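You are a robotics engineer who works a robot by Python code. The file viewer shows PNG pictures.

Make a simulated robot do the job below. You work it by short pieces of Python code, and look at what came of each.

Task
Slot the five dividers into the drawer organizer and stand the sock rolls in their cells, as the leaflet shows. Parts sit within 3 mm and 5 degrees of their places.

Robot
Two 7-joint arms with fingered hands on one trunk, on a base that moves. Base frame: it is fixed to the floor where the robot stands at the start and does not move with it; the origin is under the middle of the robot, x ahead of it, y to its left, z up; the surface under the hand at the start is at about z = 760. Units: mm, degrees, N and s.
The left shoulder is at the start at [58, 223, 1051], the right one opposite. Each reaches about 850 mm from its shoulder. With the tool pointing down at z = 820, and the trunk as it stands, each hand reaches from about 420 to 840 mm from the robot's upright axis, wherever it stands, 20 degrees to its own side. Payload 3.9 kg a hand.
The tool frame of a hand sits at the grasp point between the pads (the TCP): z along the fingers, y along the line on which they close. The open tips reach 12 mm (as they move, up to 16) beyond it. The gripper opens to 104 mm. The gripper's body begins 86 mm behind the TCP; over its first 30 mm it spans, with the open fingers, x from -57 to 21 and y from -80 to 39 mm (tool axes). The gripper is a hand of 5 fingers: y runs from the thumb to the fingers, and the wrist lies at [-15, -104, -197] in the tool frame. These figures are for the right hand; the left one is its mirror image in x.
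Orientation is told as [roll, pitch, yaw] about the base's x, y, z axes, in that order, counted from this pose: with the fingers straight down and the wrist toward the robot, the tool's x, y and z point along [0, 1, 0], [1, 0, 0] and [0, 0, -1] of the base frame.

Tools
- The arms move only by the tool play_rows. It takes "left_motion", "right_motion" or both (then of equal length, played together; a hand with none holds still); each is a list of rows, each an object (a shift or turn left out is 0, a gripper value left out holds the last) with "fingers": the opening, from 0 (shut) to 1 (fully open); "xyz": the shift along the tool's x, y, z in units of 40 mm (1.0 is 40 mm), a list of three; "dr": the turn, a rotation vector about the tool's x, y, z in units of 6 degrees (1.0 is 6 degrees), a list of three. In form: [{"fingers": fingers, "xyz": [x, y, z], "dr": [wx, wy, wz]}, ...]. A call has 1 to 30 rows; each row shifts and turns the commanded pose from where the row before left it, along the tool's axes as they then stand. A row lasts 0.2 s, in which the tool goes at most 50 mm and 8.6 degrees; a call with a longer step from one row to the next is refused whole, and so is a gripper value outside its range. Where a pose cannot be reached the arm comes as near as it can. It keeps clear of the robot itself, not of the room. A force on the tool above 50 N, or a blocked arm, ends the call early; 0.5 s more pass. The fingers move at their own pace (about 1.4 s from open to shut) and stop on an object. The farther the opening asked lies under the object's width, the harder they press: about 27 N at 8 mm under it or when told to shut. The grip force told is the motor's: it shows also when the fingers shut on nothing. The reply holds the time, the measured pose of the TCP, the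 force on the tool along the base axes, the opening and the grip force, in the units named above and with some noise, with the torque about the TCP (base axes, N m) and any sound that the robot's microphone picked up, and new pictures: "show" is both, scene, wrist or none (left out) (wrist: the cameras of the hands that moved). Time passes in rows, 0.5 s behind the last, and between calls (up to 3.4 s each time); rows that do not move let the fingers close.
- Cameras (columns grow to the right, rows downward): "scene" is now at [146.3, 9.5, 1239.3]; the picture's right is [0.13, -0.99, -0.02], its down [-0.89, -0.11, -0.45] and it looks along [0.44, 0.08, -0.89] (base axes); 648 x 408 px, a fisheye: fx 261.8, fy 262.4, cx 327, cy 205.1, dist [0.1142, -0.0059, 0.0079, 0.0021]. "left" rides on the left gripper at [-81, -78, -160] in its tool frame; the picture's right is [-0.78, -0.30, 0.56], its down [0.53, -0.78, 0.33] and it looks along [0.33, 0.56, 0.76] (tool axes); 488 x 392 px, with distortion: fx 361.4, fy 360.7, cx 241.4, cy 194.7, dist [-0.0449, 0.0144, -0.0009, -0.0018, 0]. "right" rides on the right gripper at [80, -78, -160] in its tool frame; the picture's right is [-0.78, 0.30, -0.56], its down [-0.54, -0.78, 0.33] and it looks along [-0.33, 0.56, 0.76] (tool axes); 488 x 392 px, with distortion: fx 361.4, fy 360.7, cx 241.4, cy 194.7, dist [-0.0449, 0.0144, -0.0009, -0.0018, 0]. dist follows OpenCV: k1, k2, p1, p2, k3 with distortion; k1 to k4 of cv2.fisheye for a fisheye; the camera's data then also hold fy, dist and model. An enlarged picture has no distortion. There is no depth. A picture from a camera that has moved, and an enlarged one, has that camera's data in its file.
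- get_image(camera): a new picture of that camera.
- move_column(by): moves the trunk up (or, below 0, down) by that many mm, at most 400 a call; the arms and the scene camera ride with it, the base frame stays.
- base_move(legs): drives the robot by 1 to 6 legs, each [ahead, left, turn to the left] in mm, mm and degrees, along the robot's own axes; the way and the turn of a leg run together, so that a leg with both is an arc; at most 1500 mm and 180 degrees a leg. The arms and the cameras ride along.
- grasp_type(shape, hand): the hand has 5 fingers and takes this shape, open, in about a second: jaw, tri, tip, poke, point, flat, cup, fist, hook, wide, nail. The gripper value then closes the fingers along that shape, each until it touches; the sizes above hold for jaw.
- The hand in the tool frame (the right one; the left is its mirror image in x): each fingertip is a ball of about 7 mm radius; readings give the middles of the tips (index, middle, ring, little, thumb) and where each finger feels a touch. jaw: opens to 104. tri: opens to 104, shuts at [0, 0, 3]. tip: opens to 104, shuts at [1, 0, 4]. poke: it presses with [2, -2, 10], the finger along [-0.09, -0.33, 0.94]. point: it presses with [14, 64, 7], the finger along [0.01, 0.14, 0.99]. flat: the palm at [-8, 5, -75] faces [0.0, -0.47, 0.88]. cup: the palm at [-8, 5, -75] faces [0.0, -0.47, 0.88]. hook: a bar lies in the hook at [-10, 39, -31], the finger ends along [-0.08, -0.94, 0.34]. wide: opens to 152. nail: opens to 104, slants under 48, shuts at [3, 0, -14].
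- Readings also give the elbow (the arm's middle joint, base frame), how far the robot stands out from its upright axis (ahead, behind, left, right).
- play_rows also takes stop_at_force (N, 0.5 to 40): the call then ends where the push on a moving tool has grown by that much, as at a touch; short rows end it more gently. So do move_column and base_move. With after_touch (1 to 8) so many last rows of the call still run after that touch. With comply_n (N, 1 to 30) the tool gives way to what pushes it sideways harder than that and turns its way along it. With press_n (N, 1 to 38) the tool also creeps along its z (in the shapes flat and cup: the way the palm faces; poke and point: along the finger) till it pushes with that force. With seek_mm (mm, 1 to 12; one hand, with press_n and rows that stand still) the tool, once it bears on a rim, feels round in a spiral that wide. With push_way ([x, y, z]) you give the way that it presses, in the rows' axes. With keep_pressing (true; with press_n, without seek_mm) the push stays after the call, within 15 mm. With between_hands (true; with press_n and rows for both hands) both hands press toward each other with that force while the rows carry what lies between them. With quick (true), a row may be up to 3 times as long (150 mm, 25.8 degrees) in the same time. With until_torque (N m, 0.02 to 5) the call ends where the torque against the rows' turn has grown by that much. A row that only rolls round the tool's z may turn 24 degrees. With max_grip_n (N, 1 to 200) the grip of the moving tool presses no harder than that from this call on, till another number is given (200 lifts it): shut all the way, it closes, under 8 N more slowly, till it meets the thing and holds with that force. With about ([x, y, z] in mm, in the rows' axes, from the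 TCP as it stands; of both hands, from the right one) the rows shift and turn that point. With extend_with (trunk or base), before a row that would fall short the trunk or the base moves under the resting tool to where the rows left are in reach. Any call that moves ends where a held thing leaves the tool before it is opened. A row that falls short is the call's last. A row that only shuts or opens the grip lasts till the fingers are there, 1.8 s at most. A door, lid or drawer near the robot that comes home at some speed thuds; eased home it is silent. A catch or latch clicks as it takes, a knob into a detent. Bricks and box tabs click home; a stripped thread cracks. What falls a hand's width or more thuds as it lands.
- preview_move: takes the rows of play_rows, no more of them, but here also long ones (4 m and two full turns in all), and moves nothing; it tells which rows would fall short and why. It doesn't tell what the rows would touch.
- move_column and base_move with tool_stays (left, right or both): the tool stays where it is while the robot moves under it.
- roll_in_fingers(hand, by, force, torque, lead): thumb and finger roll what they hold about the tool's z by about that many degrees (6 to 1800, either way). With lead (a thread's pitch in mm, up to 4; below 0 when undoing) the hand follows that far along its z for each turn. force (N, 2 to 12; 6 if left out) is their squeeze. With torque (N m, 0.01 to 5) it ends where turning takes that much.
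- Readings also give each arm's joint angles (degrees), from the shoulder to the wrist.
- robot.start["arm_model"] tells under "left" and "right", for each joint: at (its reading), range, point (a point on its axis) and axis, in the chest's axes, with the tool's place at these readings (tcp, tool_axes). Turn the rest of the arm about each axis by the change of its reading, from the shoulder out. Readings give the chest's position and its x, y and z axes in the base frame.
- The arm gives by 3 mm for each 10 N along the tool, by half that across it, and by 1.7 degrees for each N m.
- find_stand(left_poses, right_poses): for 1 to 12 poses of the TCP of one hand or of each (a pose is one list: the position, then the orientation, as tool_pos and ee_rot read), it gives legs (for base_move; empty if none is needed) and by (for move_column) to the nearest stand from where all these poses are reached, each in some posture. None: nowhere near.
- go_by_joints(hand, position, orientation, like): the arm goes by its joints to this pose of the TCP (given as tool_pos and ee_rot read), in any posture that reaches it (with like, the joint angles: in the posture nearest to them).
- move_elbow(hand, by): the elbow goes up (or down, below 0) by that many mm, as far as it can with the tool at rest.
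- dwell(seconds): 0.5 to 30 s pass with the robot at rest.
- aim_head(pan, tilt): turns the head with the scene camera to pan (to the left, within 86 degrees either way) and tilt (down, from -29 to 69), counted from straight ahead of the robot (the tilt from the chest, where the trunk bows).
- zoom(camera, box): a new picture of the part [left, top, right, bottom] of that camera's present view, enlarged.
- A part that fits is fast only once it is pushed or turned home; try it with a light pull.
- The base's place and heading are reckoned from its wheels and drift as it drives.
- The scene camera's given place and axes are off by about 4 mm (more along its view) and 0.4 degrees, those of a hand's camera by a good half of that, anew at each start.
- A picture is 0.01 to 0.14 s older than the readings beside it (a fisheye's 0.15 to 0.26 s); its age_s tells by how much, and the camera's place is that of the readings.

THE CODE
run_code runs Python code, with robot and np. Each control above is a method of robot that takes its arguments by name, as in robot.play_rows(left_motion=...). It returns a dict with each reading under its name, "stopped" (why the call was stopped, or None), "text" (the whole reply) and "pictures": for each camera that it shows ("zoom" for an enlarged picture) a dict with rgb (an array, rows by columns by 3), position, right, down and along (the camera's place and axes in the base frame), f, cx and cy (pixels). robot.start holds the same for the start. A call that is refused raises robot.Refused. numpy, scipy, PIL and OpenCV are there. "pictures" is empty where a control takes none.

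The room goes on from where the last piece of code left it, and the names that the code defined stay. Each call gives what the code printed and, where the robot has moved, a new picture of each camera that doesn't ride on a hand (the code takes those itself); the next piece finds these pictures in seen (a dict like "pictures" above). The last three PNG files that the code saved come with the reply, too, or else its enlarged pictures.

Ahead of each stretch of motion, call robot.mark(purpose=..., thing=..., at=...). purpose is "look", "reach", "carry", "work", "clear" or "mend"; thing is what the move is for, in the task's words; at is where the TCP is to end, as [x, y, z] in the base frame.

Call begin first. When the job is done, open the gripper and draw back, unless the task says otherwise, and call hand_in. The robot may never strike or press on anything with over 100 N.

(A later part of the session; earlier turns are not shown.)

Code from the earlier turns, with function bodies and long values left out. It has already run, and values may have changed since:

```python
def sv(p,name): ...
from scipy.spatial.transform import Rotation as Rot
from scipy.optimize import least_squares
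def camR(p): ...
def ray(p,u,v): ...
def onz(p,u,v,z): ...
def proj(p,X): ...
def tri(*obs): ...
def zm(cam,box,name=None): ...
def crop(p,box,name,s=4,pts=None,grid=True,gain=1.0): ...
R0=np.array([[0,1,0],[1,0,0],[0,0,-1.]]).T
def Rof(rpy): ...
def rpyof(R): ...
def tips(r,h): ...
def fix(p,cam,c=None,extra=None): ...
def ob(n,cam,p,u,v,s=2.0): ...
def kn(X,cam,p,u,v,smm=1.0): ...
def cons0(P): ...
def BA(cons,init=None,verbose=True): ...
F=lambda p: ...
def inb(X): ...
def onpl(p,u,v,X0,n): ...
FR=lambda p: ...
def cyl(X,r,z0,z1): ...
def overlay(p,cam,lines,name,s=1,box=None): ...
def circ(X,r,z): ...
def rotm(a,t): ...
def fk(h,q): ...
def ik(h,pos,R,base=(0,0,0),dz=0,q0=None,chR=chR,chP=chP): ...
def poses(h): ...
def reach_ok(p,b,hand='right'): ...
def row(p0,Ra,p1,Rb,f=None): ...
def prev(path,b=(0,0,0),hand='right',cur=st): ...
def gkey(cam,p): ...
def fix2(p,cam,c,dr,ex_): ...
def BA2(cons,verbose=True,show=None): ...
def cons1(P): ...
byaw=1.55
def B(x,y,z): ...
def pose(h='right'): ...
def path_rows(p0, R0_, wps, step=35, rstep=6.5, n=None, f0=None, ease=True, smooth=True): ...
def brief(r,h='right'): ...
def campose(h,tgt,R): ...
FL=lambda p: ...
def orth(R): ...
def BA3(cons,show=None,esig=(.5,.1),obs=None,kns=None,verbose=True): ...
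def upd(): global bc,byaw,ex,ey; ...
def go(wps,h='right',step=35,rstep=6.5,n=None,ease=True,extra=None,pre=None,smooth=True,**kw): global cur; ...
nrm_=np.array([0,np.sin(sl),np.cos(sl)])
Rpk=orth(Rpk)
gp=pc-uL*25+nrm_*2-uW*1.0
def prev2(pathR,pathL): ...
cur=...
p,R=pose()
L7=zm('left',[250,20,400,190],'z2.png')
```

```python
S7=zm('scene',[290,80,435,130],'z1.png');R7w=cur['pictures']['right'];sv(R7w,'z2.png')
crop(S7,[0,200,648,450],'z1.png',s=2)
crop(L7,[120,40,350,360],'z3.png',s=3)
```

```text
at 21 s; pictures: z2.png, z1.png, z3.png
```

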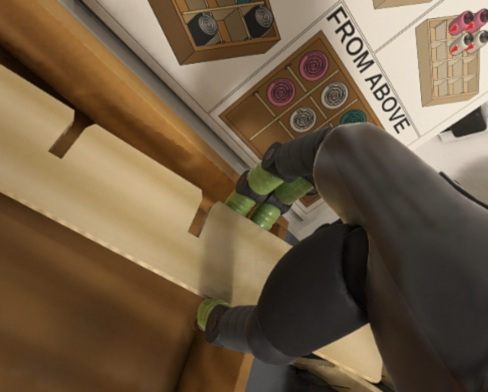

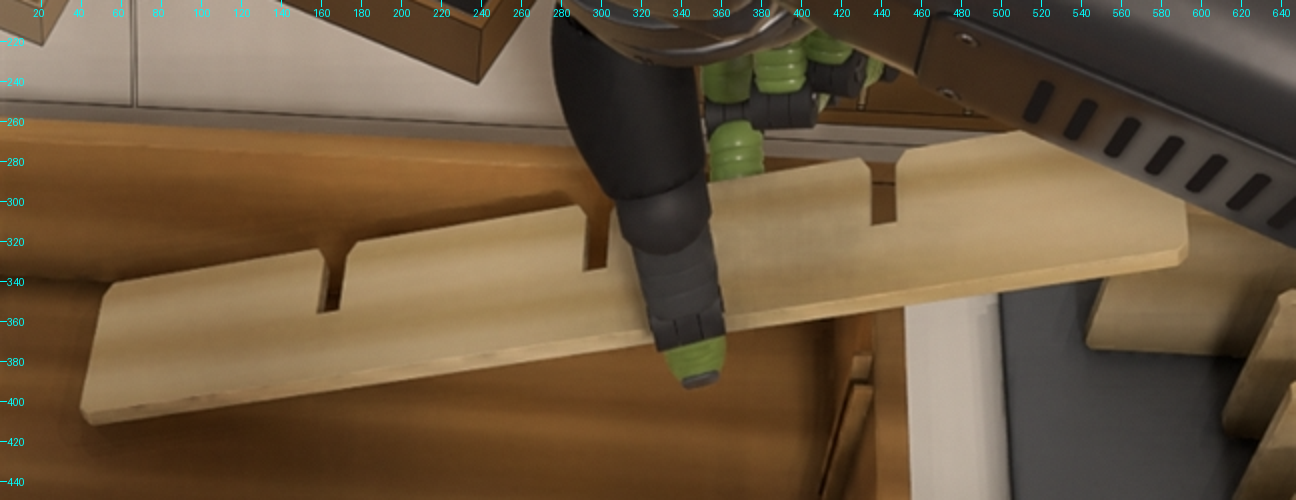

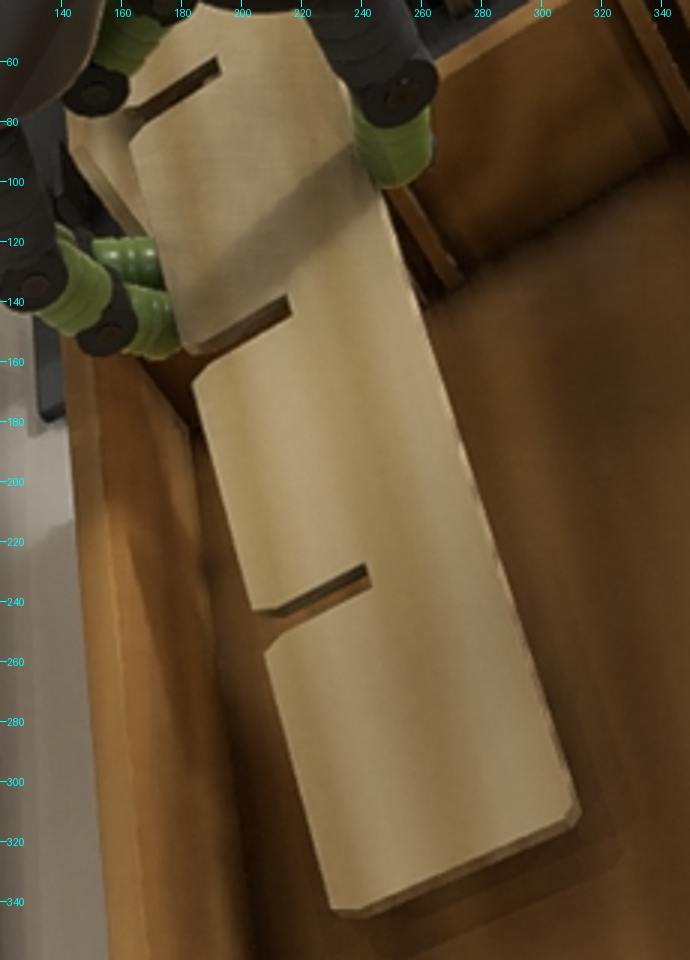

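```python
a,ea=tri((F(S7),55,340),(FL(L7),229.5,342.5));n1,e1=tri((F(S7),158,356),(FL(L7),243,234));n2,e2=tri((F(S7),291,335),(FL(L7),217,144));n3,e3=tri((F(S7),435,312),(FL(L7),193,64));b,eb=tri((F(S7),39,403),(FL(L7),308,312))
print(a,b,n1,n2,n3,ea,eb,e1,e2,e3);d=n1-n3;print(np.degrees(np.arctan2(-d[2],d[1])))
p,R=pose();print([(R.T@(x-p)).round(1) for x in (a,b,n1,n2,n3)])
```

```text
[453.8 352.7 796. ] [405.9 353.8 795.1] [429.  289.7 813.8] [430.  219.5 833.6] [431.2 149.2 853.7] [0.3, 0.3] [0.6, 0.6] [0.1, 0.1] [0.3, 0.3] [0.2, 0.2]
15.853791704383518
[array([166.3,  24.5,   7.3]), array([168.1, -23.4,   8.2]), array([101.2,  -1.1,   4.7]), array([28.3, -1. ,  1.7]), array([-44.8,  -0.8,  -1.6])]
at 21 s; pictures: none, as the robot has not moved
```

```python
p,R=pose();H=np.array([400,225,985.]);Rh=Rof([0,-92,0])
wps=[([428,196,885],Rof([-5,-8,0])),([415,210,950],Rof([0,-50,0])),(H,Rh)]
rows,_=path_rows(p,R,wps,step=28,rstep=6);tx=robot.preview_move(right_motion=rows)['text'];print(len(rows),tx)
if tx.startswith('every'):
    go(wps,step=28,rstep=6,show='wrist');print(cur['right_fingertips'],cur.get('right_touch'),cur['right_elbow'])
    sv(cur['pictures']['right'],'z1.png');L8=robot.get_image(camera='left')['pictures']['left'];sv(L8,'z2.png')
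```

```text
20 every row is in reach
right fingertips at the last pose, as now bent (base frame): [[402.0, 234.0, 1016.0], [402.0, 216.0, 1016.0], [333.0, 200.0, 979.0], [328.0, 188.0, 977.0], [403.0, 225.0, 956.0]]
stopped None | pos [400.2, 223.1, 985.6] rot [-166.2, -87.9, 166.1] F [0.2, 0.3, 0.1] T [0.02, -0.02, -0.02] w 44.3 g 10.2
["right joints allow a turn about the tool's z of: [130.0, -170.0]"]
[[7.6, 31.0, 4.7], [-8.9, 30.9, 4.8], [-24.3, -3.5, -65.0], [-36.9, -5.2, -71.0], [1.1, -30.1, 3.4]] [[7.9, 27.1, 4.7], [-9.3, 26.3, 4.3], None, None, [1.2, -24.1, 2.8]] [191.4, -87.7, 944.9]
at 26 s; pictures: scene, z1.png, z2.png
```

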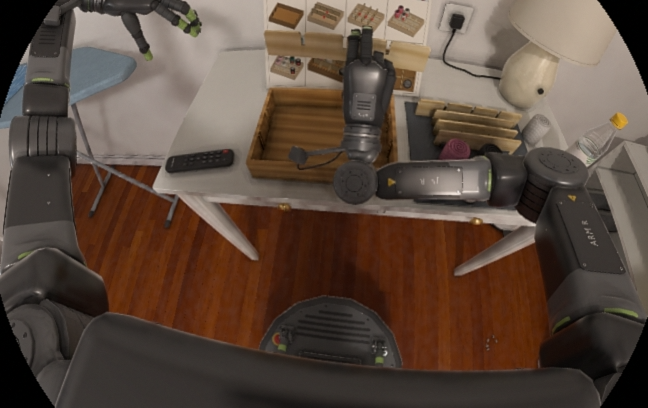

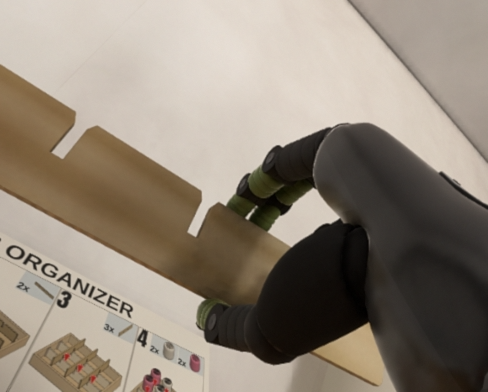

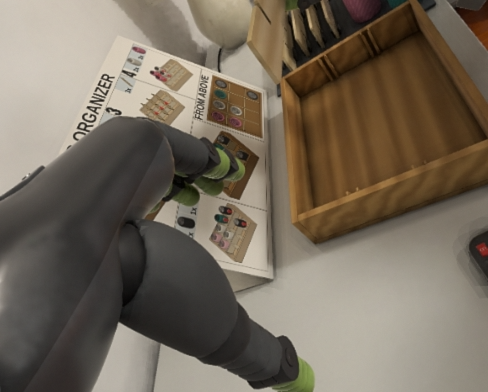

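```python
S8=zm('scene',[258,20,440,75]);R8=cur['pictures']['right'];L8a=zm('left',[230,0,320,90])
crop(S8,[0,200,648,450],'z1.png',s=2)
crop(R8,[0,50,420,392],'z2.png',s=3)
crop(L8a,[0,0,488,392],'z3.png',s=2)
```

```text
at 26 s; pictures: z1.png, z2.png, z3.png
```

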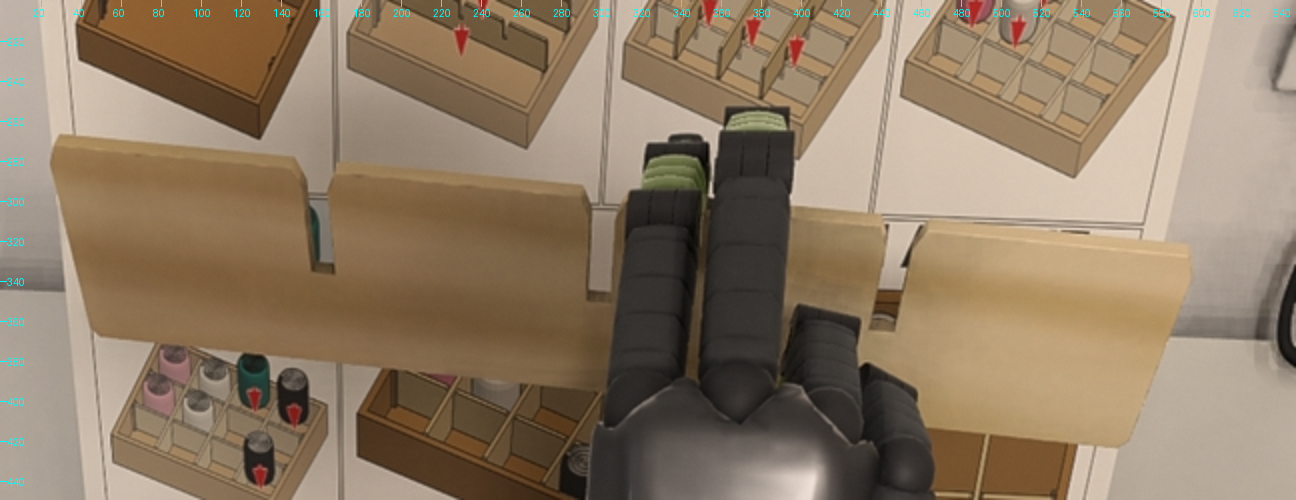

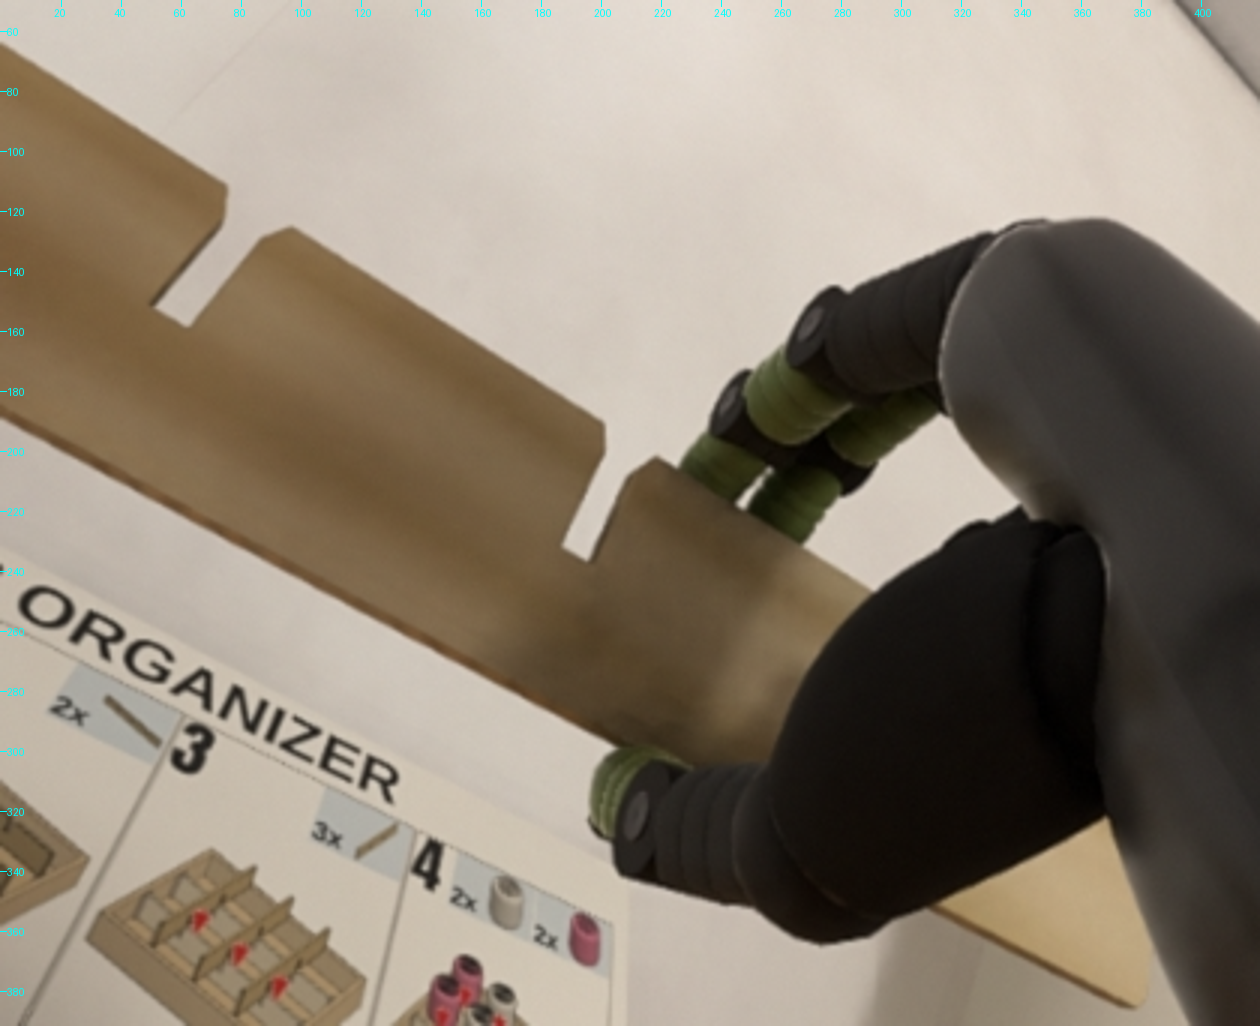

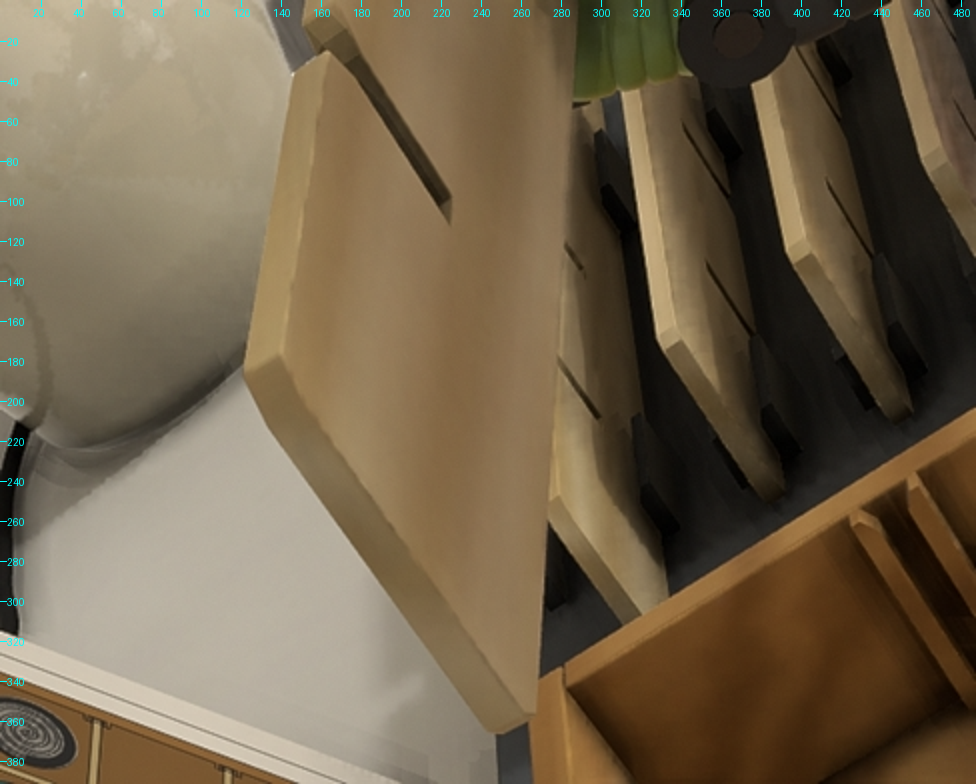

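```python
def fitplate(obs,p0,R0_,verbose=True):
    qs=[(fix(p,cam),np.array(X,float),u,v,p['f']) for cam,p,X,u,v in obs]
    def res(x):
        R=Rot.from_rotvec(np.radians(x[3:])).as_matrix()@R0_;r=[]
        for q,X,u,v,f in qs:
            W=x[:3]+R@X;r+=list((proj(q,W)[0]-[u,v])*((W-q['position'])@q['along'])/f)
        return np.array(r)
    s=least_squares(res,np.concatenate([p0,[0,0,0]]),loss='soft_l1',f_scale=0.7);R=Rot.from_rotvec(np.radians(s.x[3:])).as_matrix()@R0_
    if verbose: print('origin',s.x[:3].round(1),'rpy',Rot.from_matrix(R).as_euler('xyz',degrees=True).round(2),'res',res(s.x).round(1).tolist())
    return s.x[:3],R
o=[('scene',S8,(2.5,140,0),28.5,266.5),('scene',S8,(-2.5,75.6,-25),155.5,335),('scene',S8,(-2.5,2.85,-25),293,350),('scene',S8,(-2.5,-69.9,-25),434,364),('scene',S8,(-2.5,-140,-50),557,423),('scene',S8,(2.5,-140,0),591,321),('scene',S8,(-2.5,140,-50),50,367),
('right',R8,(-2.5,75.6,-25),49.5,151),('right',R8,(-2.5,69.9,-25),62,159),('right',R8,(-2.5,2.85,-25),186,231.5),('right',R8,(-2.5,-2.85,-25),196,237),('right',R8,(-2.5,78.3,0),75,111),('right',R8,(-2.5,67.1,0),96,125.5),('right',R8,(-2.5,5.6,0),200.5,191),('right',R8,(-2.5,-5.6,0),218,201.5),('right',R8,(2.5,-140,-50),377,386),
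('left',L8a,(2.5,140,0),121,183),('left',L8a,(-2.5,140,0),138.5,175.5),('left',L8a,(-2.5,75.6,-25),224,111),('left',L8a,(-2.5,142.5,-47.5),263,356)]
po,Rp=fitplate(o,[403,250,1010],np.eye(3))
print(tips(cur,'right').round(1))
```

```text
origin [ 404.4  250.2 1009.3] rpy [ 0.68 -1.47 -2.74] res [1.5, 1.1, 1.2, 1.0, 0.5, 0.2, -0.0, 0.1, -0.7, 0.2, 0.4, -0.1, 0.6, 2.2, 0.2, -1.1, -0.1, -1.5, 0.3, -0.4, 0.0, -0.3, 0.5, -0.7, 0.4, -1.2, -0.0, -0.5, -0.3, -0.3, -4.9, 0.6, -0.8, 1.2, -0.3, 0.1, -1.1, 0.8, -0.4, -0.1]
[[ 403.8  231.  1016.7]
 [ 403.9  214.5 1016.7]
 [ 335.3  198.9  980. ]
 [ 329.4  186.3  978.2]
 [ 404.7  223.9  955.6]]
at 26 s; pictures: none, as the robot has not moved
```

```python
Rl=Rp@R0;gl=po+Rp@[0,20,-12]
robot.mark(purpose='mend',thing='dropped long divider: left hand takes it by the top edge',at=[float(x) for x in gl])
p,R=pose('left')
wps=[([405,480,1050],Rof([0,-6,-45]),0.25),([404,330,1058],Rof([0,-2,-10]),0.25),(gl+Rp@[0,0,38],Rl,0.25)]
rows,_=path_rows(p,R,wps,step=36,rstep=6.5);tx=robot.preview_move(left_motion=rows)['text'];print(len(rows),tx)
if tx.startswith('every'):
    cur=robot.grasp_type(shape='tri',hand='left')
    go(wps,h='left',step=36,show='wrist');print(cur['left_fingertips'],cur.get('right_touch'),cur['left_joint angles'],cur['right_tool_pos'])
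    L9=cur['pictures']['left'];R9=robot.get_image(camera='right')['pictures']['right']
    crop(L9,[0,0,488,392],'z1.png',s=2,pts=proj(FL(L9),[po+Rp@np.array(x) for x in [(-2.5,5.6,0),(-2.5,-5.6,0),(-2.5,-67.1,0),(-2.5,-78.3,0),(-2.5,2.85,-25)]]));crop(R9,[0,0,488,392],'z2.png',s=2,pts=proj(FR(R9),tips(cur,'left')))
```

```text
15 every row is in reach
left fingertips at the last pose, as now bent (base frame): [[459.0, 258.0, 1035.0], [461.0, 275.0, 1034.0], [463.0, 292.0, 1038.0], [460.0, 307.0, 1057.0], [342.0, 270.0, 1033.0]]
stopped None | pos [404.4, 268.5, 1038.2] rot [0.6, -1.3, -3.0] F [-0.1, 0.6, 0.6] T [0.02, -0.02, -0.01] w 26.7 g 0.1
["left joints allow a turn about the tool's z of: [120.0, -100.0]"]
[[-8.3, 20.3, 4.5], [8.8, 19.4, 3.5], [24.8, -7.0, -55.5], [36.3, -7.5, -62.2], [0.2, -20.8, 2.6]] [[8.3, 26.5, 3.8], [-8.4, 26.0, 4.1], None, None, [0.1, -24.1, 3.0]] [103.3, 19.7, -61.0, 91.9, 57.5, -103.3, 57.0] [399.7, 222.8, 985.9]
at 31 s; pictures: scene, z1.png, z2.png
```

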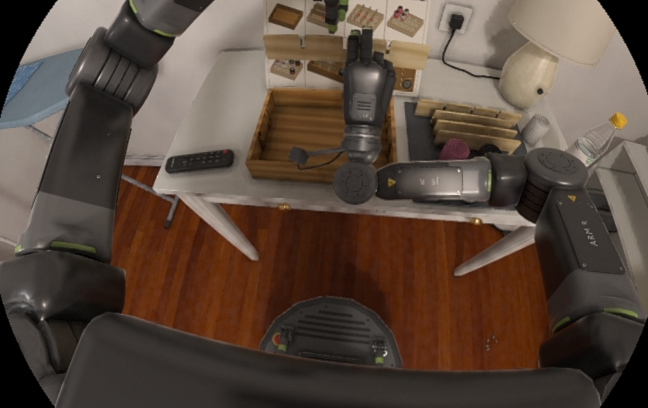

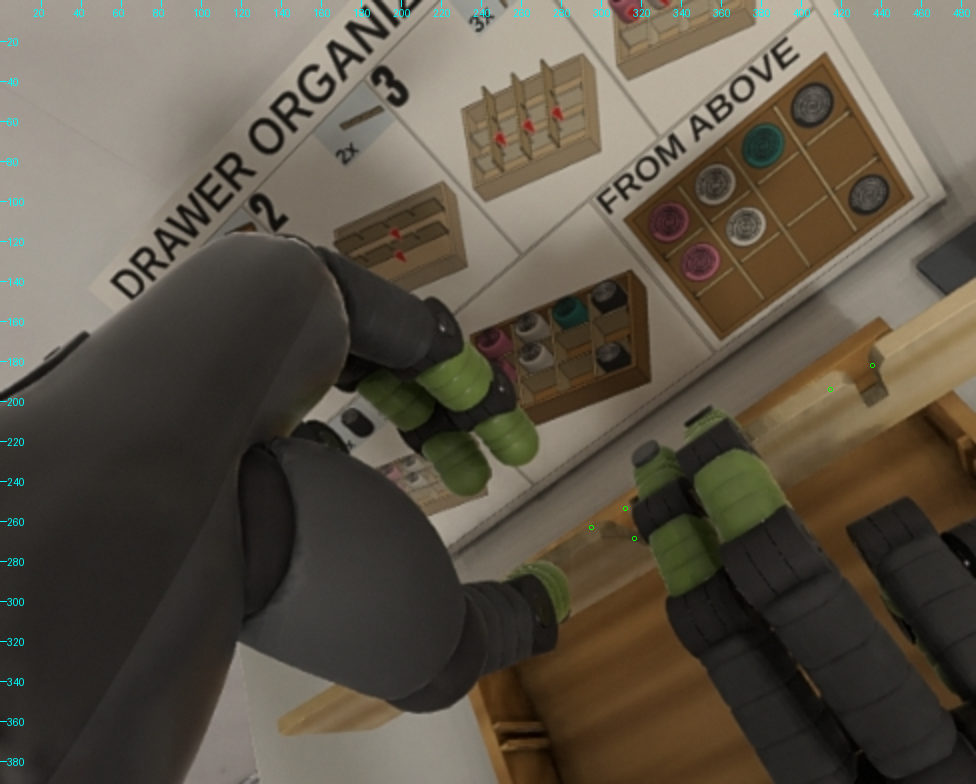

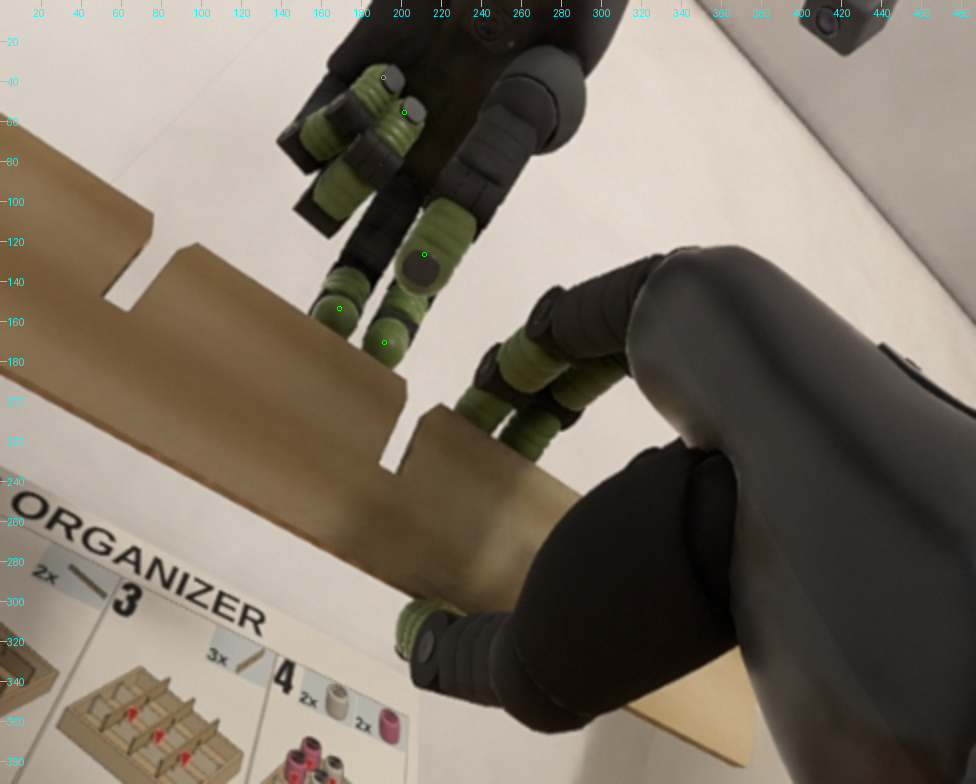

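```python
o=[('right',R9,(-2.5,75.6,-25),51,147),('right',R9,(-2.5,69.9,-25),63.5,155),('right',R9,(-2.5,2.85,-25),188,231),('right',R9,(-2.5,-2.85,-25),198,236.5),('right',R9,(-2.5,78.3,0),75.5,106.5),('right',R9,(-2.5,67.1,0),97,121),('right',R9,(-2.5,5.6,0),202,189),('right',R9,(-2.5,-5.6,0),220,200.5),
('left',L9,(-2.5,-78.3,0),441,180),('left',L9,(-2.5,-69.9,-25),435,203),('left',L9,(-2.5,5.6,0),298,264),('left',L9,(2.5,-78.3,0),438,171)]
po,Rp=fitplate(o,po,Rp)
Rl=Rp@R0;gl=po+Rp@[0,20,-12];print(gl)
p,R=pose('left')
go([(gl+Rp@[0,0,26],Rl,0.22),(gl,Rl,0.2)],h='left',step=13,ease=False,stop_at_force=4,show='wrist');print(cur['left_fingertips'],cur.get('left_touch'),cur.get('right_touch'))
sv(cur['pictures']['left'],'z1.png');R10=robot.get_image(camera='right')['pictures']['right'];sv(R10,'z2.png')
```

```text
origin [ 402.5  249.3 1010. ] rpy [ 0.1  -3.28 -1.6 ] res [0.4, 0.6, 0.1, 0.2, 0.4, -0.1, 0.1, 0.0, 1.0, 0.6, 0.9, 0.3, 0.4, 0.2, -0.1, -0.0, -1.6, 0.2, -3.1, 0.7, -0.2, 0.8, -3.2, 0.9]
[403.76544142 269.31499786 998.01533873]
stopped None | pos [401.3, 267.9, 994.9] rot [0.1, -3.4, -1.7] F [-1.0, 1.4, -0.5] T [0.0, -0.02, -0.02] w 20.1 g 0.2
["left joints allow a turn about the tool's z of: [140.0, -110.0]"]
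[[-9.1, 17.2, 3.6], [8.7, 17.6, 3.7], [24.8, -7.0, -55.5], [37.0, -8.2, -61.6], [0.3, -17.8, 2.7]] None [[8.0, 26.6, 4.1], [-9.1, 25.5, 3.8], None, None, [0.7, -24.3, 3.3]]
at 33 s; pictures: scene, z1.png, z2.png
```

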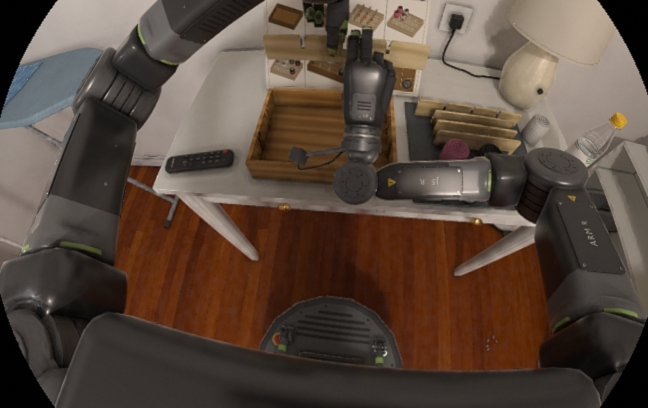

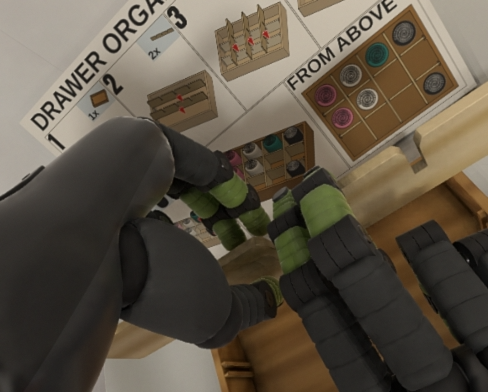

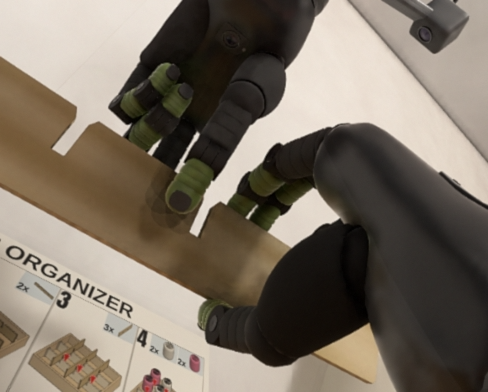

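```python
cur=robot.play_rows(left_motion=[{'fingers':0.1,'xyz':[0.03,0.05,0]},{'fingers':0.0},{'fingers':0.0},{'fingers':0.0},{'fingers':0.0}],max_grip_n=9,show='wrist');brief(cur,'left');brief(cur)
print(cur['left_fingertips'],cur.get('left_touch'),cur.get('right_touch'))
L11=cur['pictures']['left'];sv(L11,'z1.png');R11=robot.get_image(camera='right')['pictures']['right'];sv(R11,'z2.png')
```

```text
stopped None | pos [403.2, 267.8, 996.0] rot [0.1, -3.4, -1.8] F [-1.0, 0.2, 0.8] T [0.05, 0.03, -0.02] w 0.0 g 9.4
["left joints allow a turn about the tool's z of: [140.0, -110.0]"]
stopped None | pos [400.0, 222.9, 985.8] rot [-166.0, -88.0, 165.9] F [1.8, 0.1, -0.3] T [-0.05, -0.02, -0.04] w 44.9 g 9.9
["left joints allow a turn about the tool's z of: [140.0, -110.0]"]
[[-7.7, 7.3, 3.6], [8.3, 8.6, 3.8], [24.9, -7.3, -61.6], [35.9, -7.0, -66.3], [0.4, -7.7, 3.2]] [[-8.0, 1.9, 3.2], [9.5, 2.6, 3.2], None, None, [-0.3, -2.5, 2.6]] [[8.0, 25.3, 3.7], [-9.4, 25.4, 3.1], None, None, [0.0, -23.9, 3.5]]
at 35 s; pictures: scene, z1.png, z2.png
```

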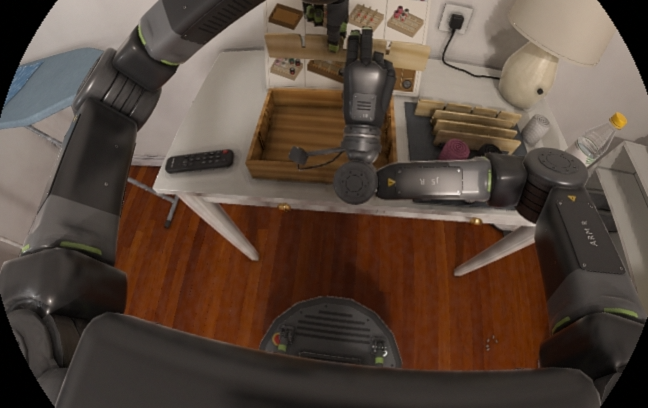

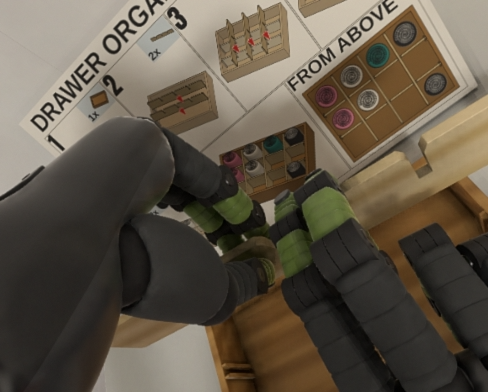

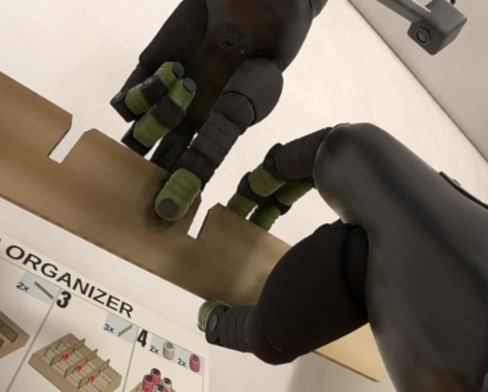

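```python
robot.mark(purpose='mend',thing='dropped long divider: right hand lets go',at=[400,223,986])
cur=robot.play_rows(right_motion=[{'fingers':0.62}]*6,show='wrist');brief(cur,'left');brief(cur)
print(cur['left_fingertips'],cur.get('left_touch'),cur.get('right_touch'))
R12=cur['pictures']['right'];sv(R12,'z2.png');L12=robot.get_image(camera='left')['pictures']['left'];sv(L12,'z1.png')
```

```text
stopped None | pos [403.4, 268.0, 996.4] rot [0.1, -3.4, -1.7] F [-0.1, 0.5, -0.3] T [0.03, -0.03, 0.0] w 0.0 g 9.0
["right joints allow a turn about the tool's z of: [130.0, -170.0]"]
stopped None | pos [399.6, 225.0, 985.5] rot [-168.2, -88.0, 168.2] F [0.6, -0.1, 1.0] T [-0.03, -0.02, -0.02] w 65.9 g 0.2
["right joints allow a turn about the tool's z of: [130.0, -170.0]"]
[[-8.3, 8.4, 4.2], [8.3, 7.2, 3.6], [24.8, -4.7, -64.3], [37.4, -6.6, -70.8], [0.4, -7.7, 3.2]] [[-7.7, 2.7, 4.2], [8.0, 2.4, 4.0], None, None, [0.3, -2.5, 3.2]] None
at 38 s; pictures: scene, z2.png, z1.png
```

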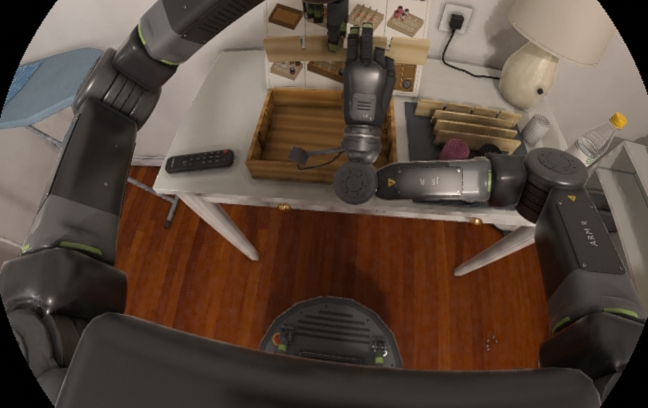

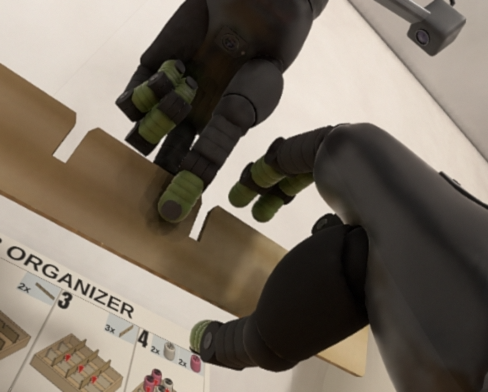

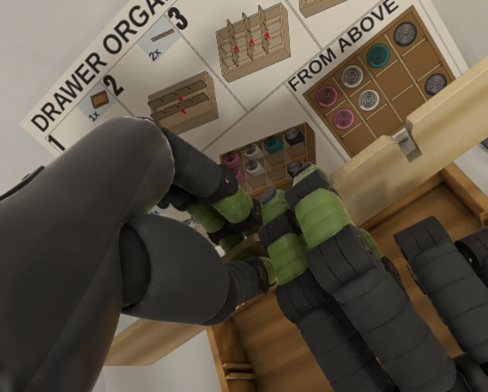

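```python
S12=zm('scene',[258,20,440,75])
crop(S12,[0,200,648,450],'z1.png',s=2)
crop(R12,[0,50,420,392],'z2.png',s=3)
crop(L12,[80,60,488,392],'z3.png',s=3)
```

```text
at 38 s; pictures: z1.png, z2.png, z3.png
```

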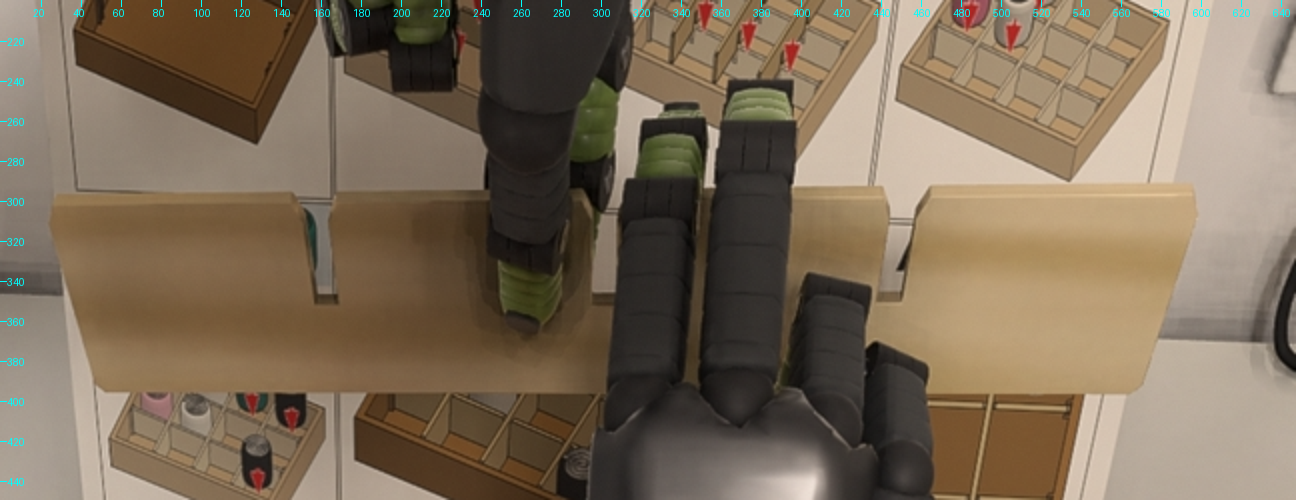

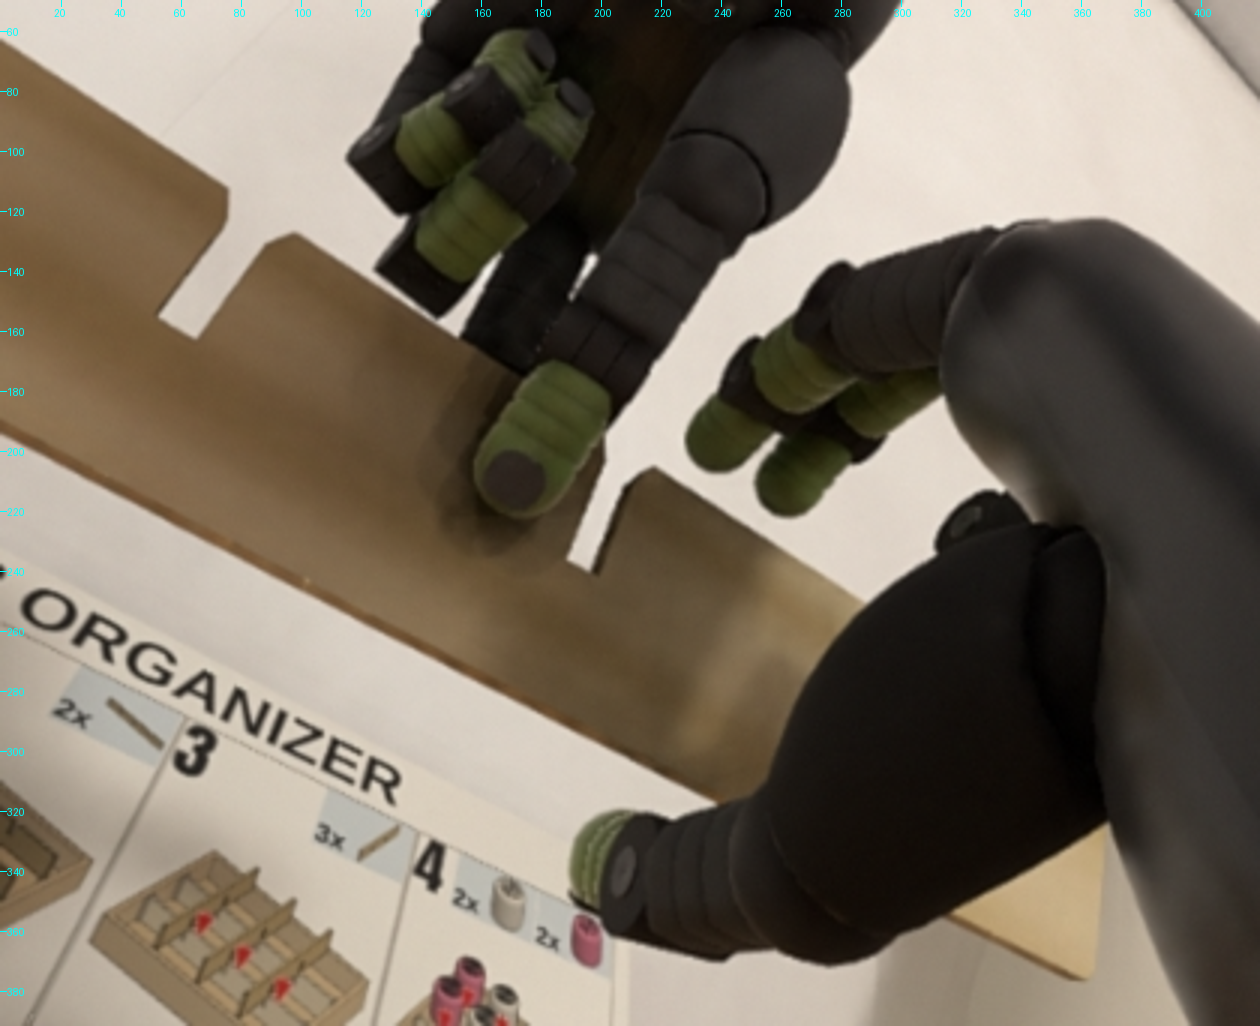

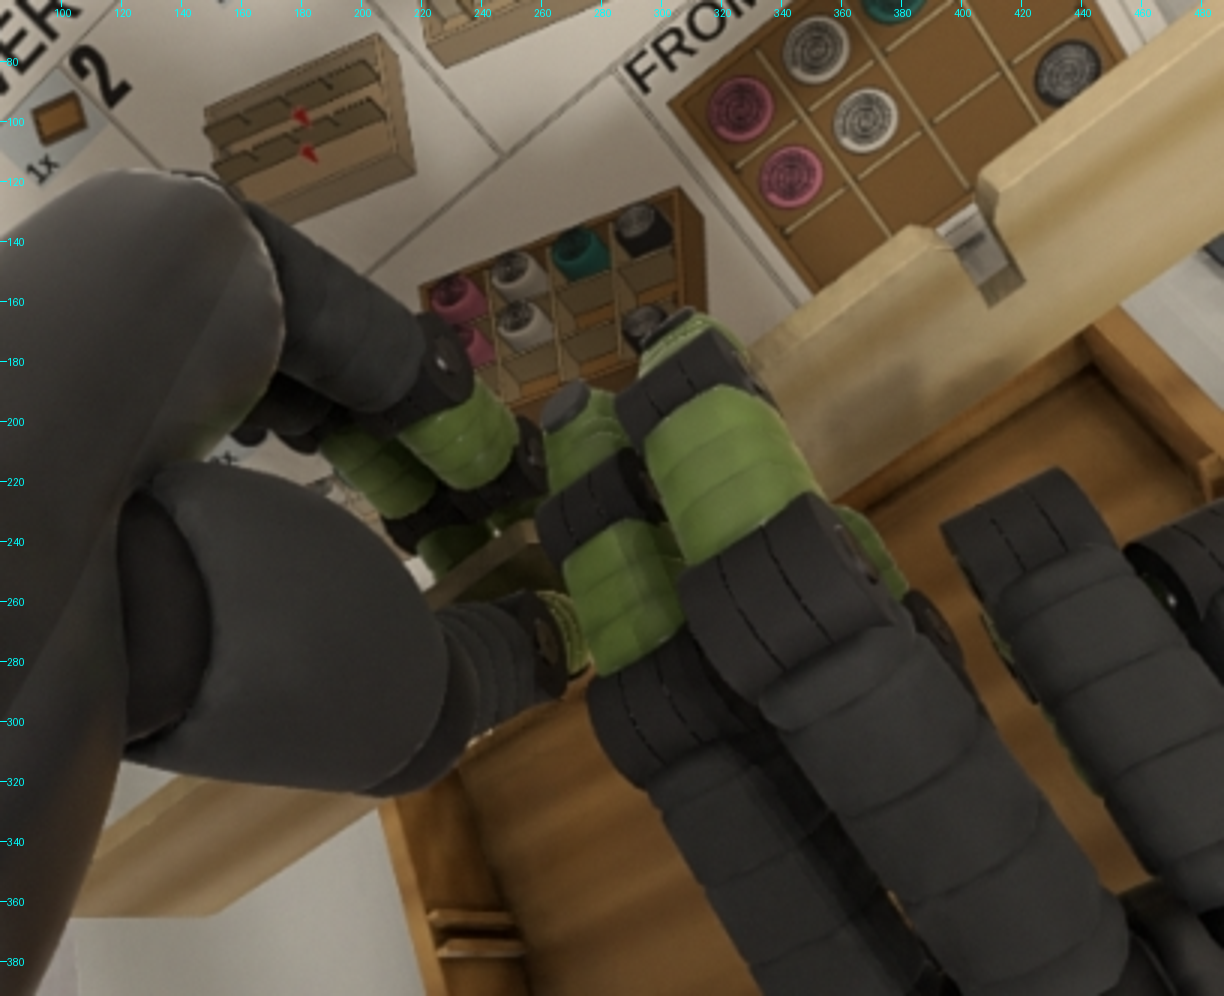

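```python
DIM=dict(hl=142.5,h=50.5,nd=25.3,ch=2.6,nw=2.9,pit=72.8)
def mp(code,D=None):
    # face n/f, feature
    D=D or DIM;s=-2.5 if code[0]=='n' else 2.5;k=code[1:]
    U={'1':D['pit'],'2':0,'3':-D['pit']}
    if k[0]=='b': return (s,U[k[1]]+(D['nw'] if k[2]=='l' else -D['nw']),-D['nd'])     # notch bottom
    if k[0]=='t': return (s,U[k[1]]+(D['nw']+D['ch'])*(1 if k[2]=='l' else -1),0)     # notch top vertex
    sg=1 if k[1]=='l' else -1
    if k[0]=='T': return (s,sg*(D['hl']-D['ch']),0)
    if k[0]=='U': return (s,sg*D['hl'],-D['ch'])
    if k[0]=='V': return (s,sg*D['hl'],-D['h']+D['ch'])
    if k[0]=='B': return (s,sg*(D['hl']-D['ch']),-D['h'])
def fitp(obs,p0,R0_,free=False,model=None,D0=None):
    model=model or mp;D0=D0 or DIM;keys=list(D0)
    qs=[(fix(p,cam),c,u,v,p['f']) for cam,p,c,u,v in obs]
    def res(x):
        R=Rot.from_rotvec(np.radians(x[3:6])).as_matrix()@R0_;r=[];D={k:D0[k]+(x[6+i] if free else 0) for i,k in enumerate(keys)}
        for q,c,u,v,f in qs:
            W=x[:3]+R@np.array(model(c,D));r+=list((proj(q,W)[0]-[u,v])*((W-q['position'])@q['along'])/f)
        return np.array(r+list(x[6:]*0.3))
    s=least_squares(res,np.concatenate([p0,np.zeros(3+(len(keys) if free else 0))]),loss='soft_l1',f_scale=0.7);R=Rot.from_rotvec(np.radians(s.x[3:6])).as_matrix()@R0_
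    print('origin',s.x[:3].round(1),'rpy',Rot.from_matrix(R).as_euler('xyz',degrees=True).round(2),'res',res(s.x).round(1).tolist())
    if free: print({k:round(D0[k]+s.x[6+i],2) for i,k in enumerate(keys)})
    return s.x[:3],R
o=[('scene',S12,'fTl',27,296),('scene',S12,'nb1l',156.5,351),('scene',S12,'nb1r',168,351),('scene',S12,'nb2l',295,351),('scene',S12,'nb3l',438,350),('scene',S12,'nBr',566,395),('scene',S12,'fTr',594,291),('scene',S12,'nBl',53,395),('scene',S12,'ft1l',145,295),('scene',S12,'ft3r',464,292),
('right',R12,'nb1l',52,155),('right',R12,'nb1r',64.5,162.5),('right',R12,'nb2l',188,236),('right',R12,'nb2r',198.5,241),('right',R12,'nt1l',75.5,112),('right',R12,'nt1r',97.5,127),('right',R12,'nt2r',216.5,205),('right',R12,'fBr',360,376),
('left',L12,'ft3r',406,117),('left',L12,'nt3r',410,123),('left',L12,'ft3l',383,134.5),('left',L12,'nb3l',410,162),('left',L12,'nb3r',421,153),('left',L12,'nVl',150,365)]
po,Rp=fitp(o,po,Rp,free=True)
p,R=pose('left');print('in tool',(R.T@(po-p)).round(1),Rot.from_matrix((R@R0.T).T@Rp).as_euler('xyz',degrees=True).round(2))
p,R=pose()
wR=[(p-R[:,2]*45+[0,-8,0],R,0.62),([345,110,990],Rof([0,-75,0]),0.4),([375,10,975],Rof([0,-45,0]),0.135),([460,-45,915],Rof([0,-10,1]),0.135),([494,-58,870],Rof([0,0,1.75]),0.135)]
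rows,_=path_rows(p,R,wR,step=36,rstep=6.5);print(len(rows),robot.preview_move(right_motion=rows)['text'])
```

```text
origin [ 405.5  249.5 1010.2] rpy [-2.24 -0.13  1.89] res [0.4, 0.2, 0.0, 0.2, 0.1, 0.2, 0.0, -0.1, 0.1, 0.1, -0.6, 0.5, 0.6, -0.4, -0.7, 0.2, 0.4, 0.1, 0.1, -0.2, -0.4, -0.3, 0.0, -0.1, 0.9, -0.3, 0.6, 0.1, -0.0, 0.7, -0.5, 0.0, 0.5, -0.1, -1.1, -0.1, -0.6, -0.2, 0.7, 0.3, -0.3, -0.4, -0.1, 0.2, 0.2, 0.5, -1.1, -0.6, 0.2, -0.4, -0.1, -0.1, 0.1, 0.2]
{'hl': np.float64(143.03), 'h': np.float64(49.17), 'nd': np.float64(24.94), 'ch': np.float64(2.33), 'nw': np.float64(3.12), 'pit': np.float64(73.56)}
in tool [-18.4   3.4 -13.6] [-2.13  3.27  3.59]
20 every row is in reach
right fingertips at the last pose, as now bent (base frame): [[532.0, -48.0, 865.0], [532.0, -66.0, 865.0], [487.0, -84.0, 924.0], [486.0, -95.0, 931.0], [453.0, -59.0, 866.0]]
at 38 s; pictures: scene
```

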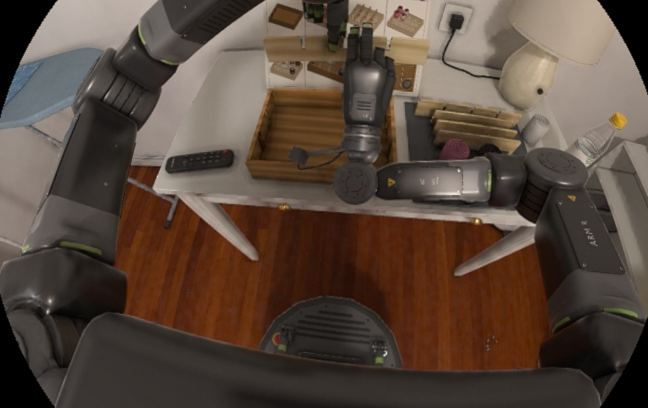

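```python
DIM.update(hl=142.8,h=49.4,nd=25,ch=2.4,nw=3.05,pit=73.2)
def tool_for(h,po,Rp,pt,Rt):
    p,R=pose(h);Q=Rt@Rp.T;return pt+Q@(p-po),Q@R
Rbox=rotm([0,0,1],np.radians(byaw))
tl_,Rl=tool_for('left',po,Rp,B(36.5,0,878),Rbox);print(tl_,rpyof(Rl))
p,R=pose('left');rl,_=path_rows(p,R,[(tl_,Rl)],n=9)
p,R=pose();rr,_=path_rows(p,R,wR,step=36,rstep=6.5)
rl=[{'xyz':[0,0,0]}]*(len(rr)-len(rl))+rl
tx=robot.preview_move(left_motion=rl,right_motion=rr)['text'];print(tx)
if tx.startswith('every'):
    robot.mark(purpose='carry',thing='first long divider into the far guides (left hand)',at=[float(tl_[0]),float(tl_[1]),804])
    cur=robot.play_rows(left_motion=rl,right_motion=rr,show='wrist');brief(cur,'left');brief(cur);print(cur['left_fingertips'],cur.get('left_touch'))
    L13=cur['pictures']['left'];crop(L13,[80,0,488,392],'z2.png',s=3)
    S13=zm('scene',[250,70,410,140]);crop(S13,[0,150,648,500],'z1.png',s=2)
```

```text
[411.33775061 304.49872968 864.97680357] [ 2.33084192 -3.12650104 -1.90073948]
every row is in reach
left fingertips at the last pose, as now bent (base frame): [[419.0, 298.0, 861.0], [418.0, 314.0, 862.0], [404.0, 328.0, 931.0], [402.0, 340.0, 937.0], [403.0, 307.0, 861.0]]
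right fingertips at the last pose, as now bent (base frame): [[532.0, -48.0, 865.0], [532.0, -66.0, 865.0], [487.0, -84.0, 924.0], [486.0, -95.0, 931.0], [453.0, -59.0, 866.0]]
stopped None | pos [410.5, 305.8, 865.4] rot [2.6, -3.1, -1.8] F [-0.6, 0.2, -0.3] T [-0.02, 0.01, 0.0] w 0.6 g 8.8
["left joints allow a turn about the tool's z of: [160.0, -140.0]", "right joints allow a turn about the tool's z of: [110.0, -80.0]"]
stopped None | pos [494.3, -57.5, 867.8] rot [0.0, -0.3, 1.5] F [-0.7, 0.3, 0.8] T [-0.06, 0.02, 0.02] w 12.8 g 0.1
["left joints allow a turn about the tool's z of: [160.0, -140.0]", "right joints allow a turn about the tool's z of: [110.0, -80.0]"]
[[-8.4, 8.3, 4.1], [7.3, 6.1, 2.2], [24.8, -4.7, -64.3], [37.4, -6.6, -70.8], [0.4, -7.7, 3.2]] [[-9.7, 3.2, 3.6], [7.7, 2.0, 3.4], None, None, [0.3, -3.0, 2.8]]
at 43 s; pictures: scene, z2.png, z1.png
```

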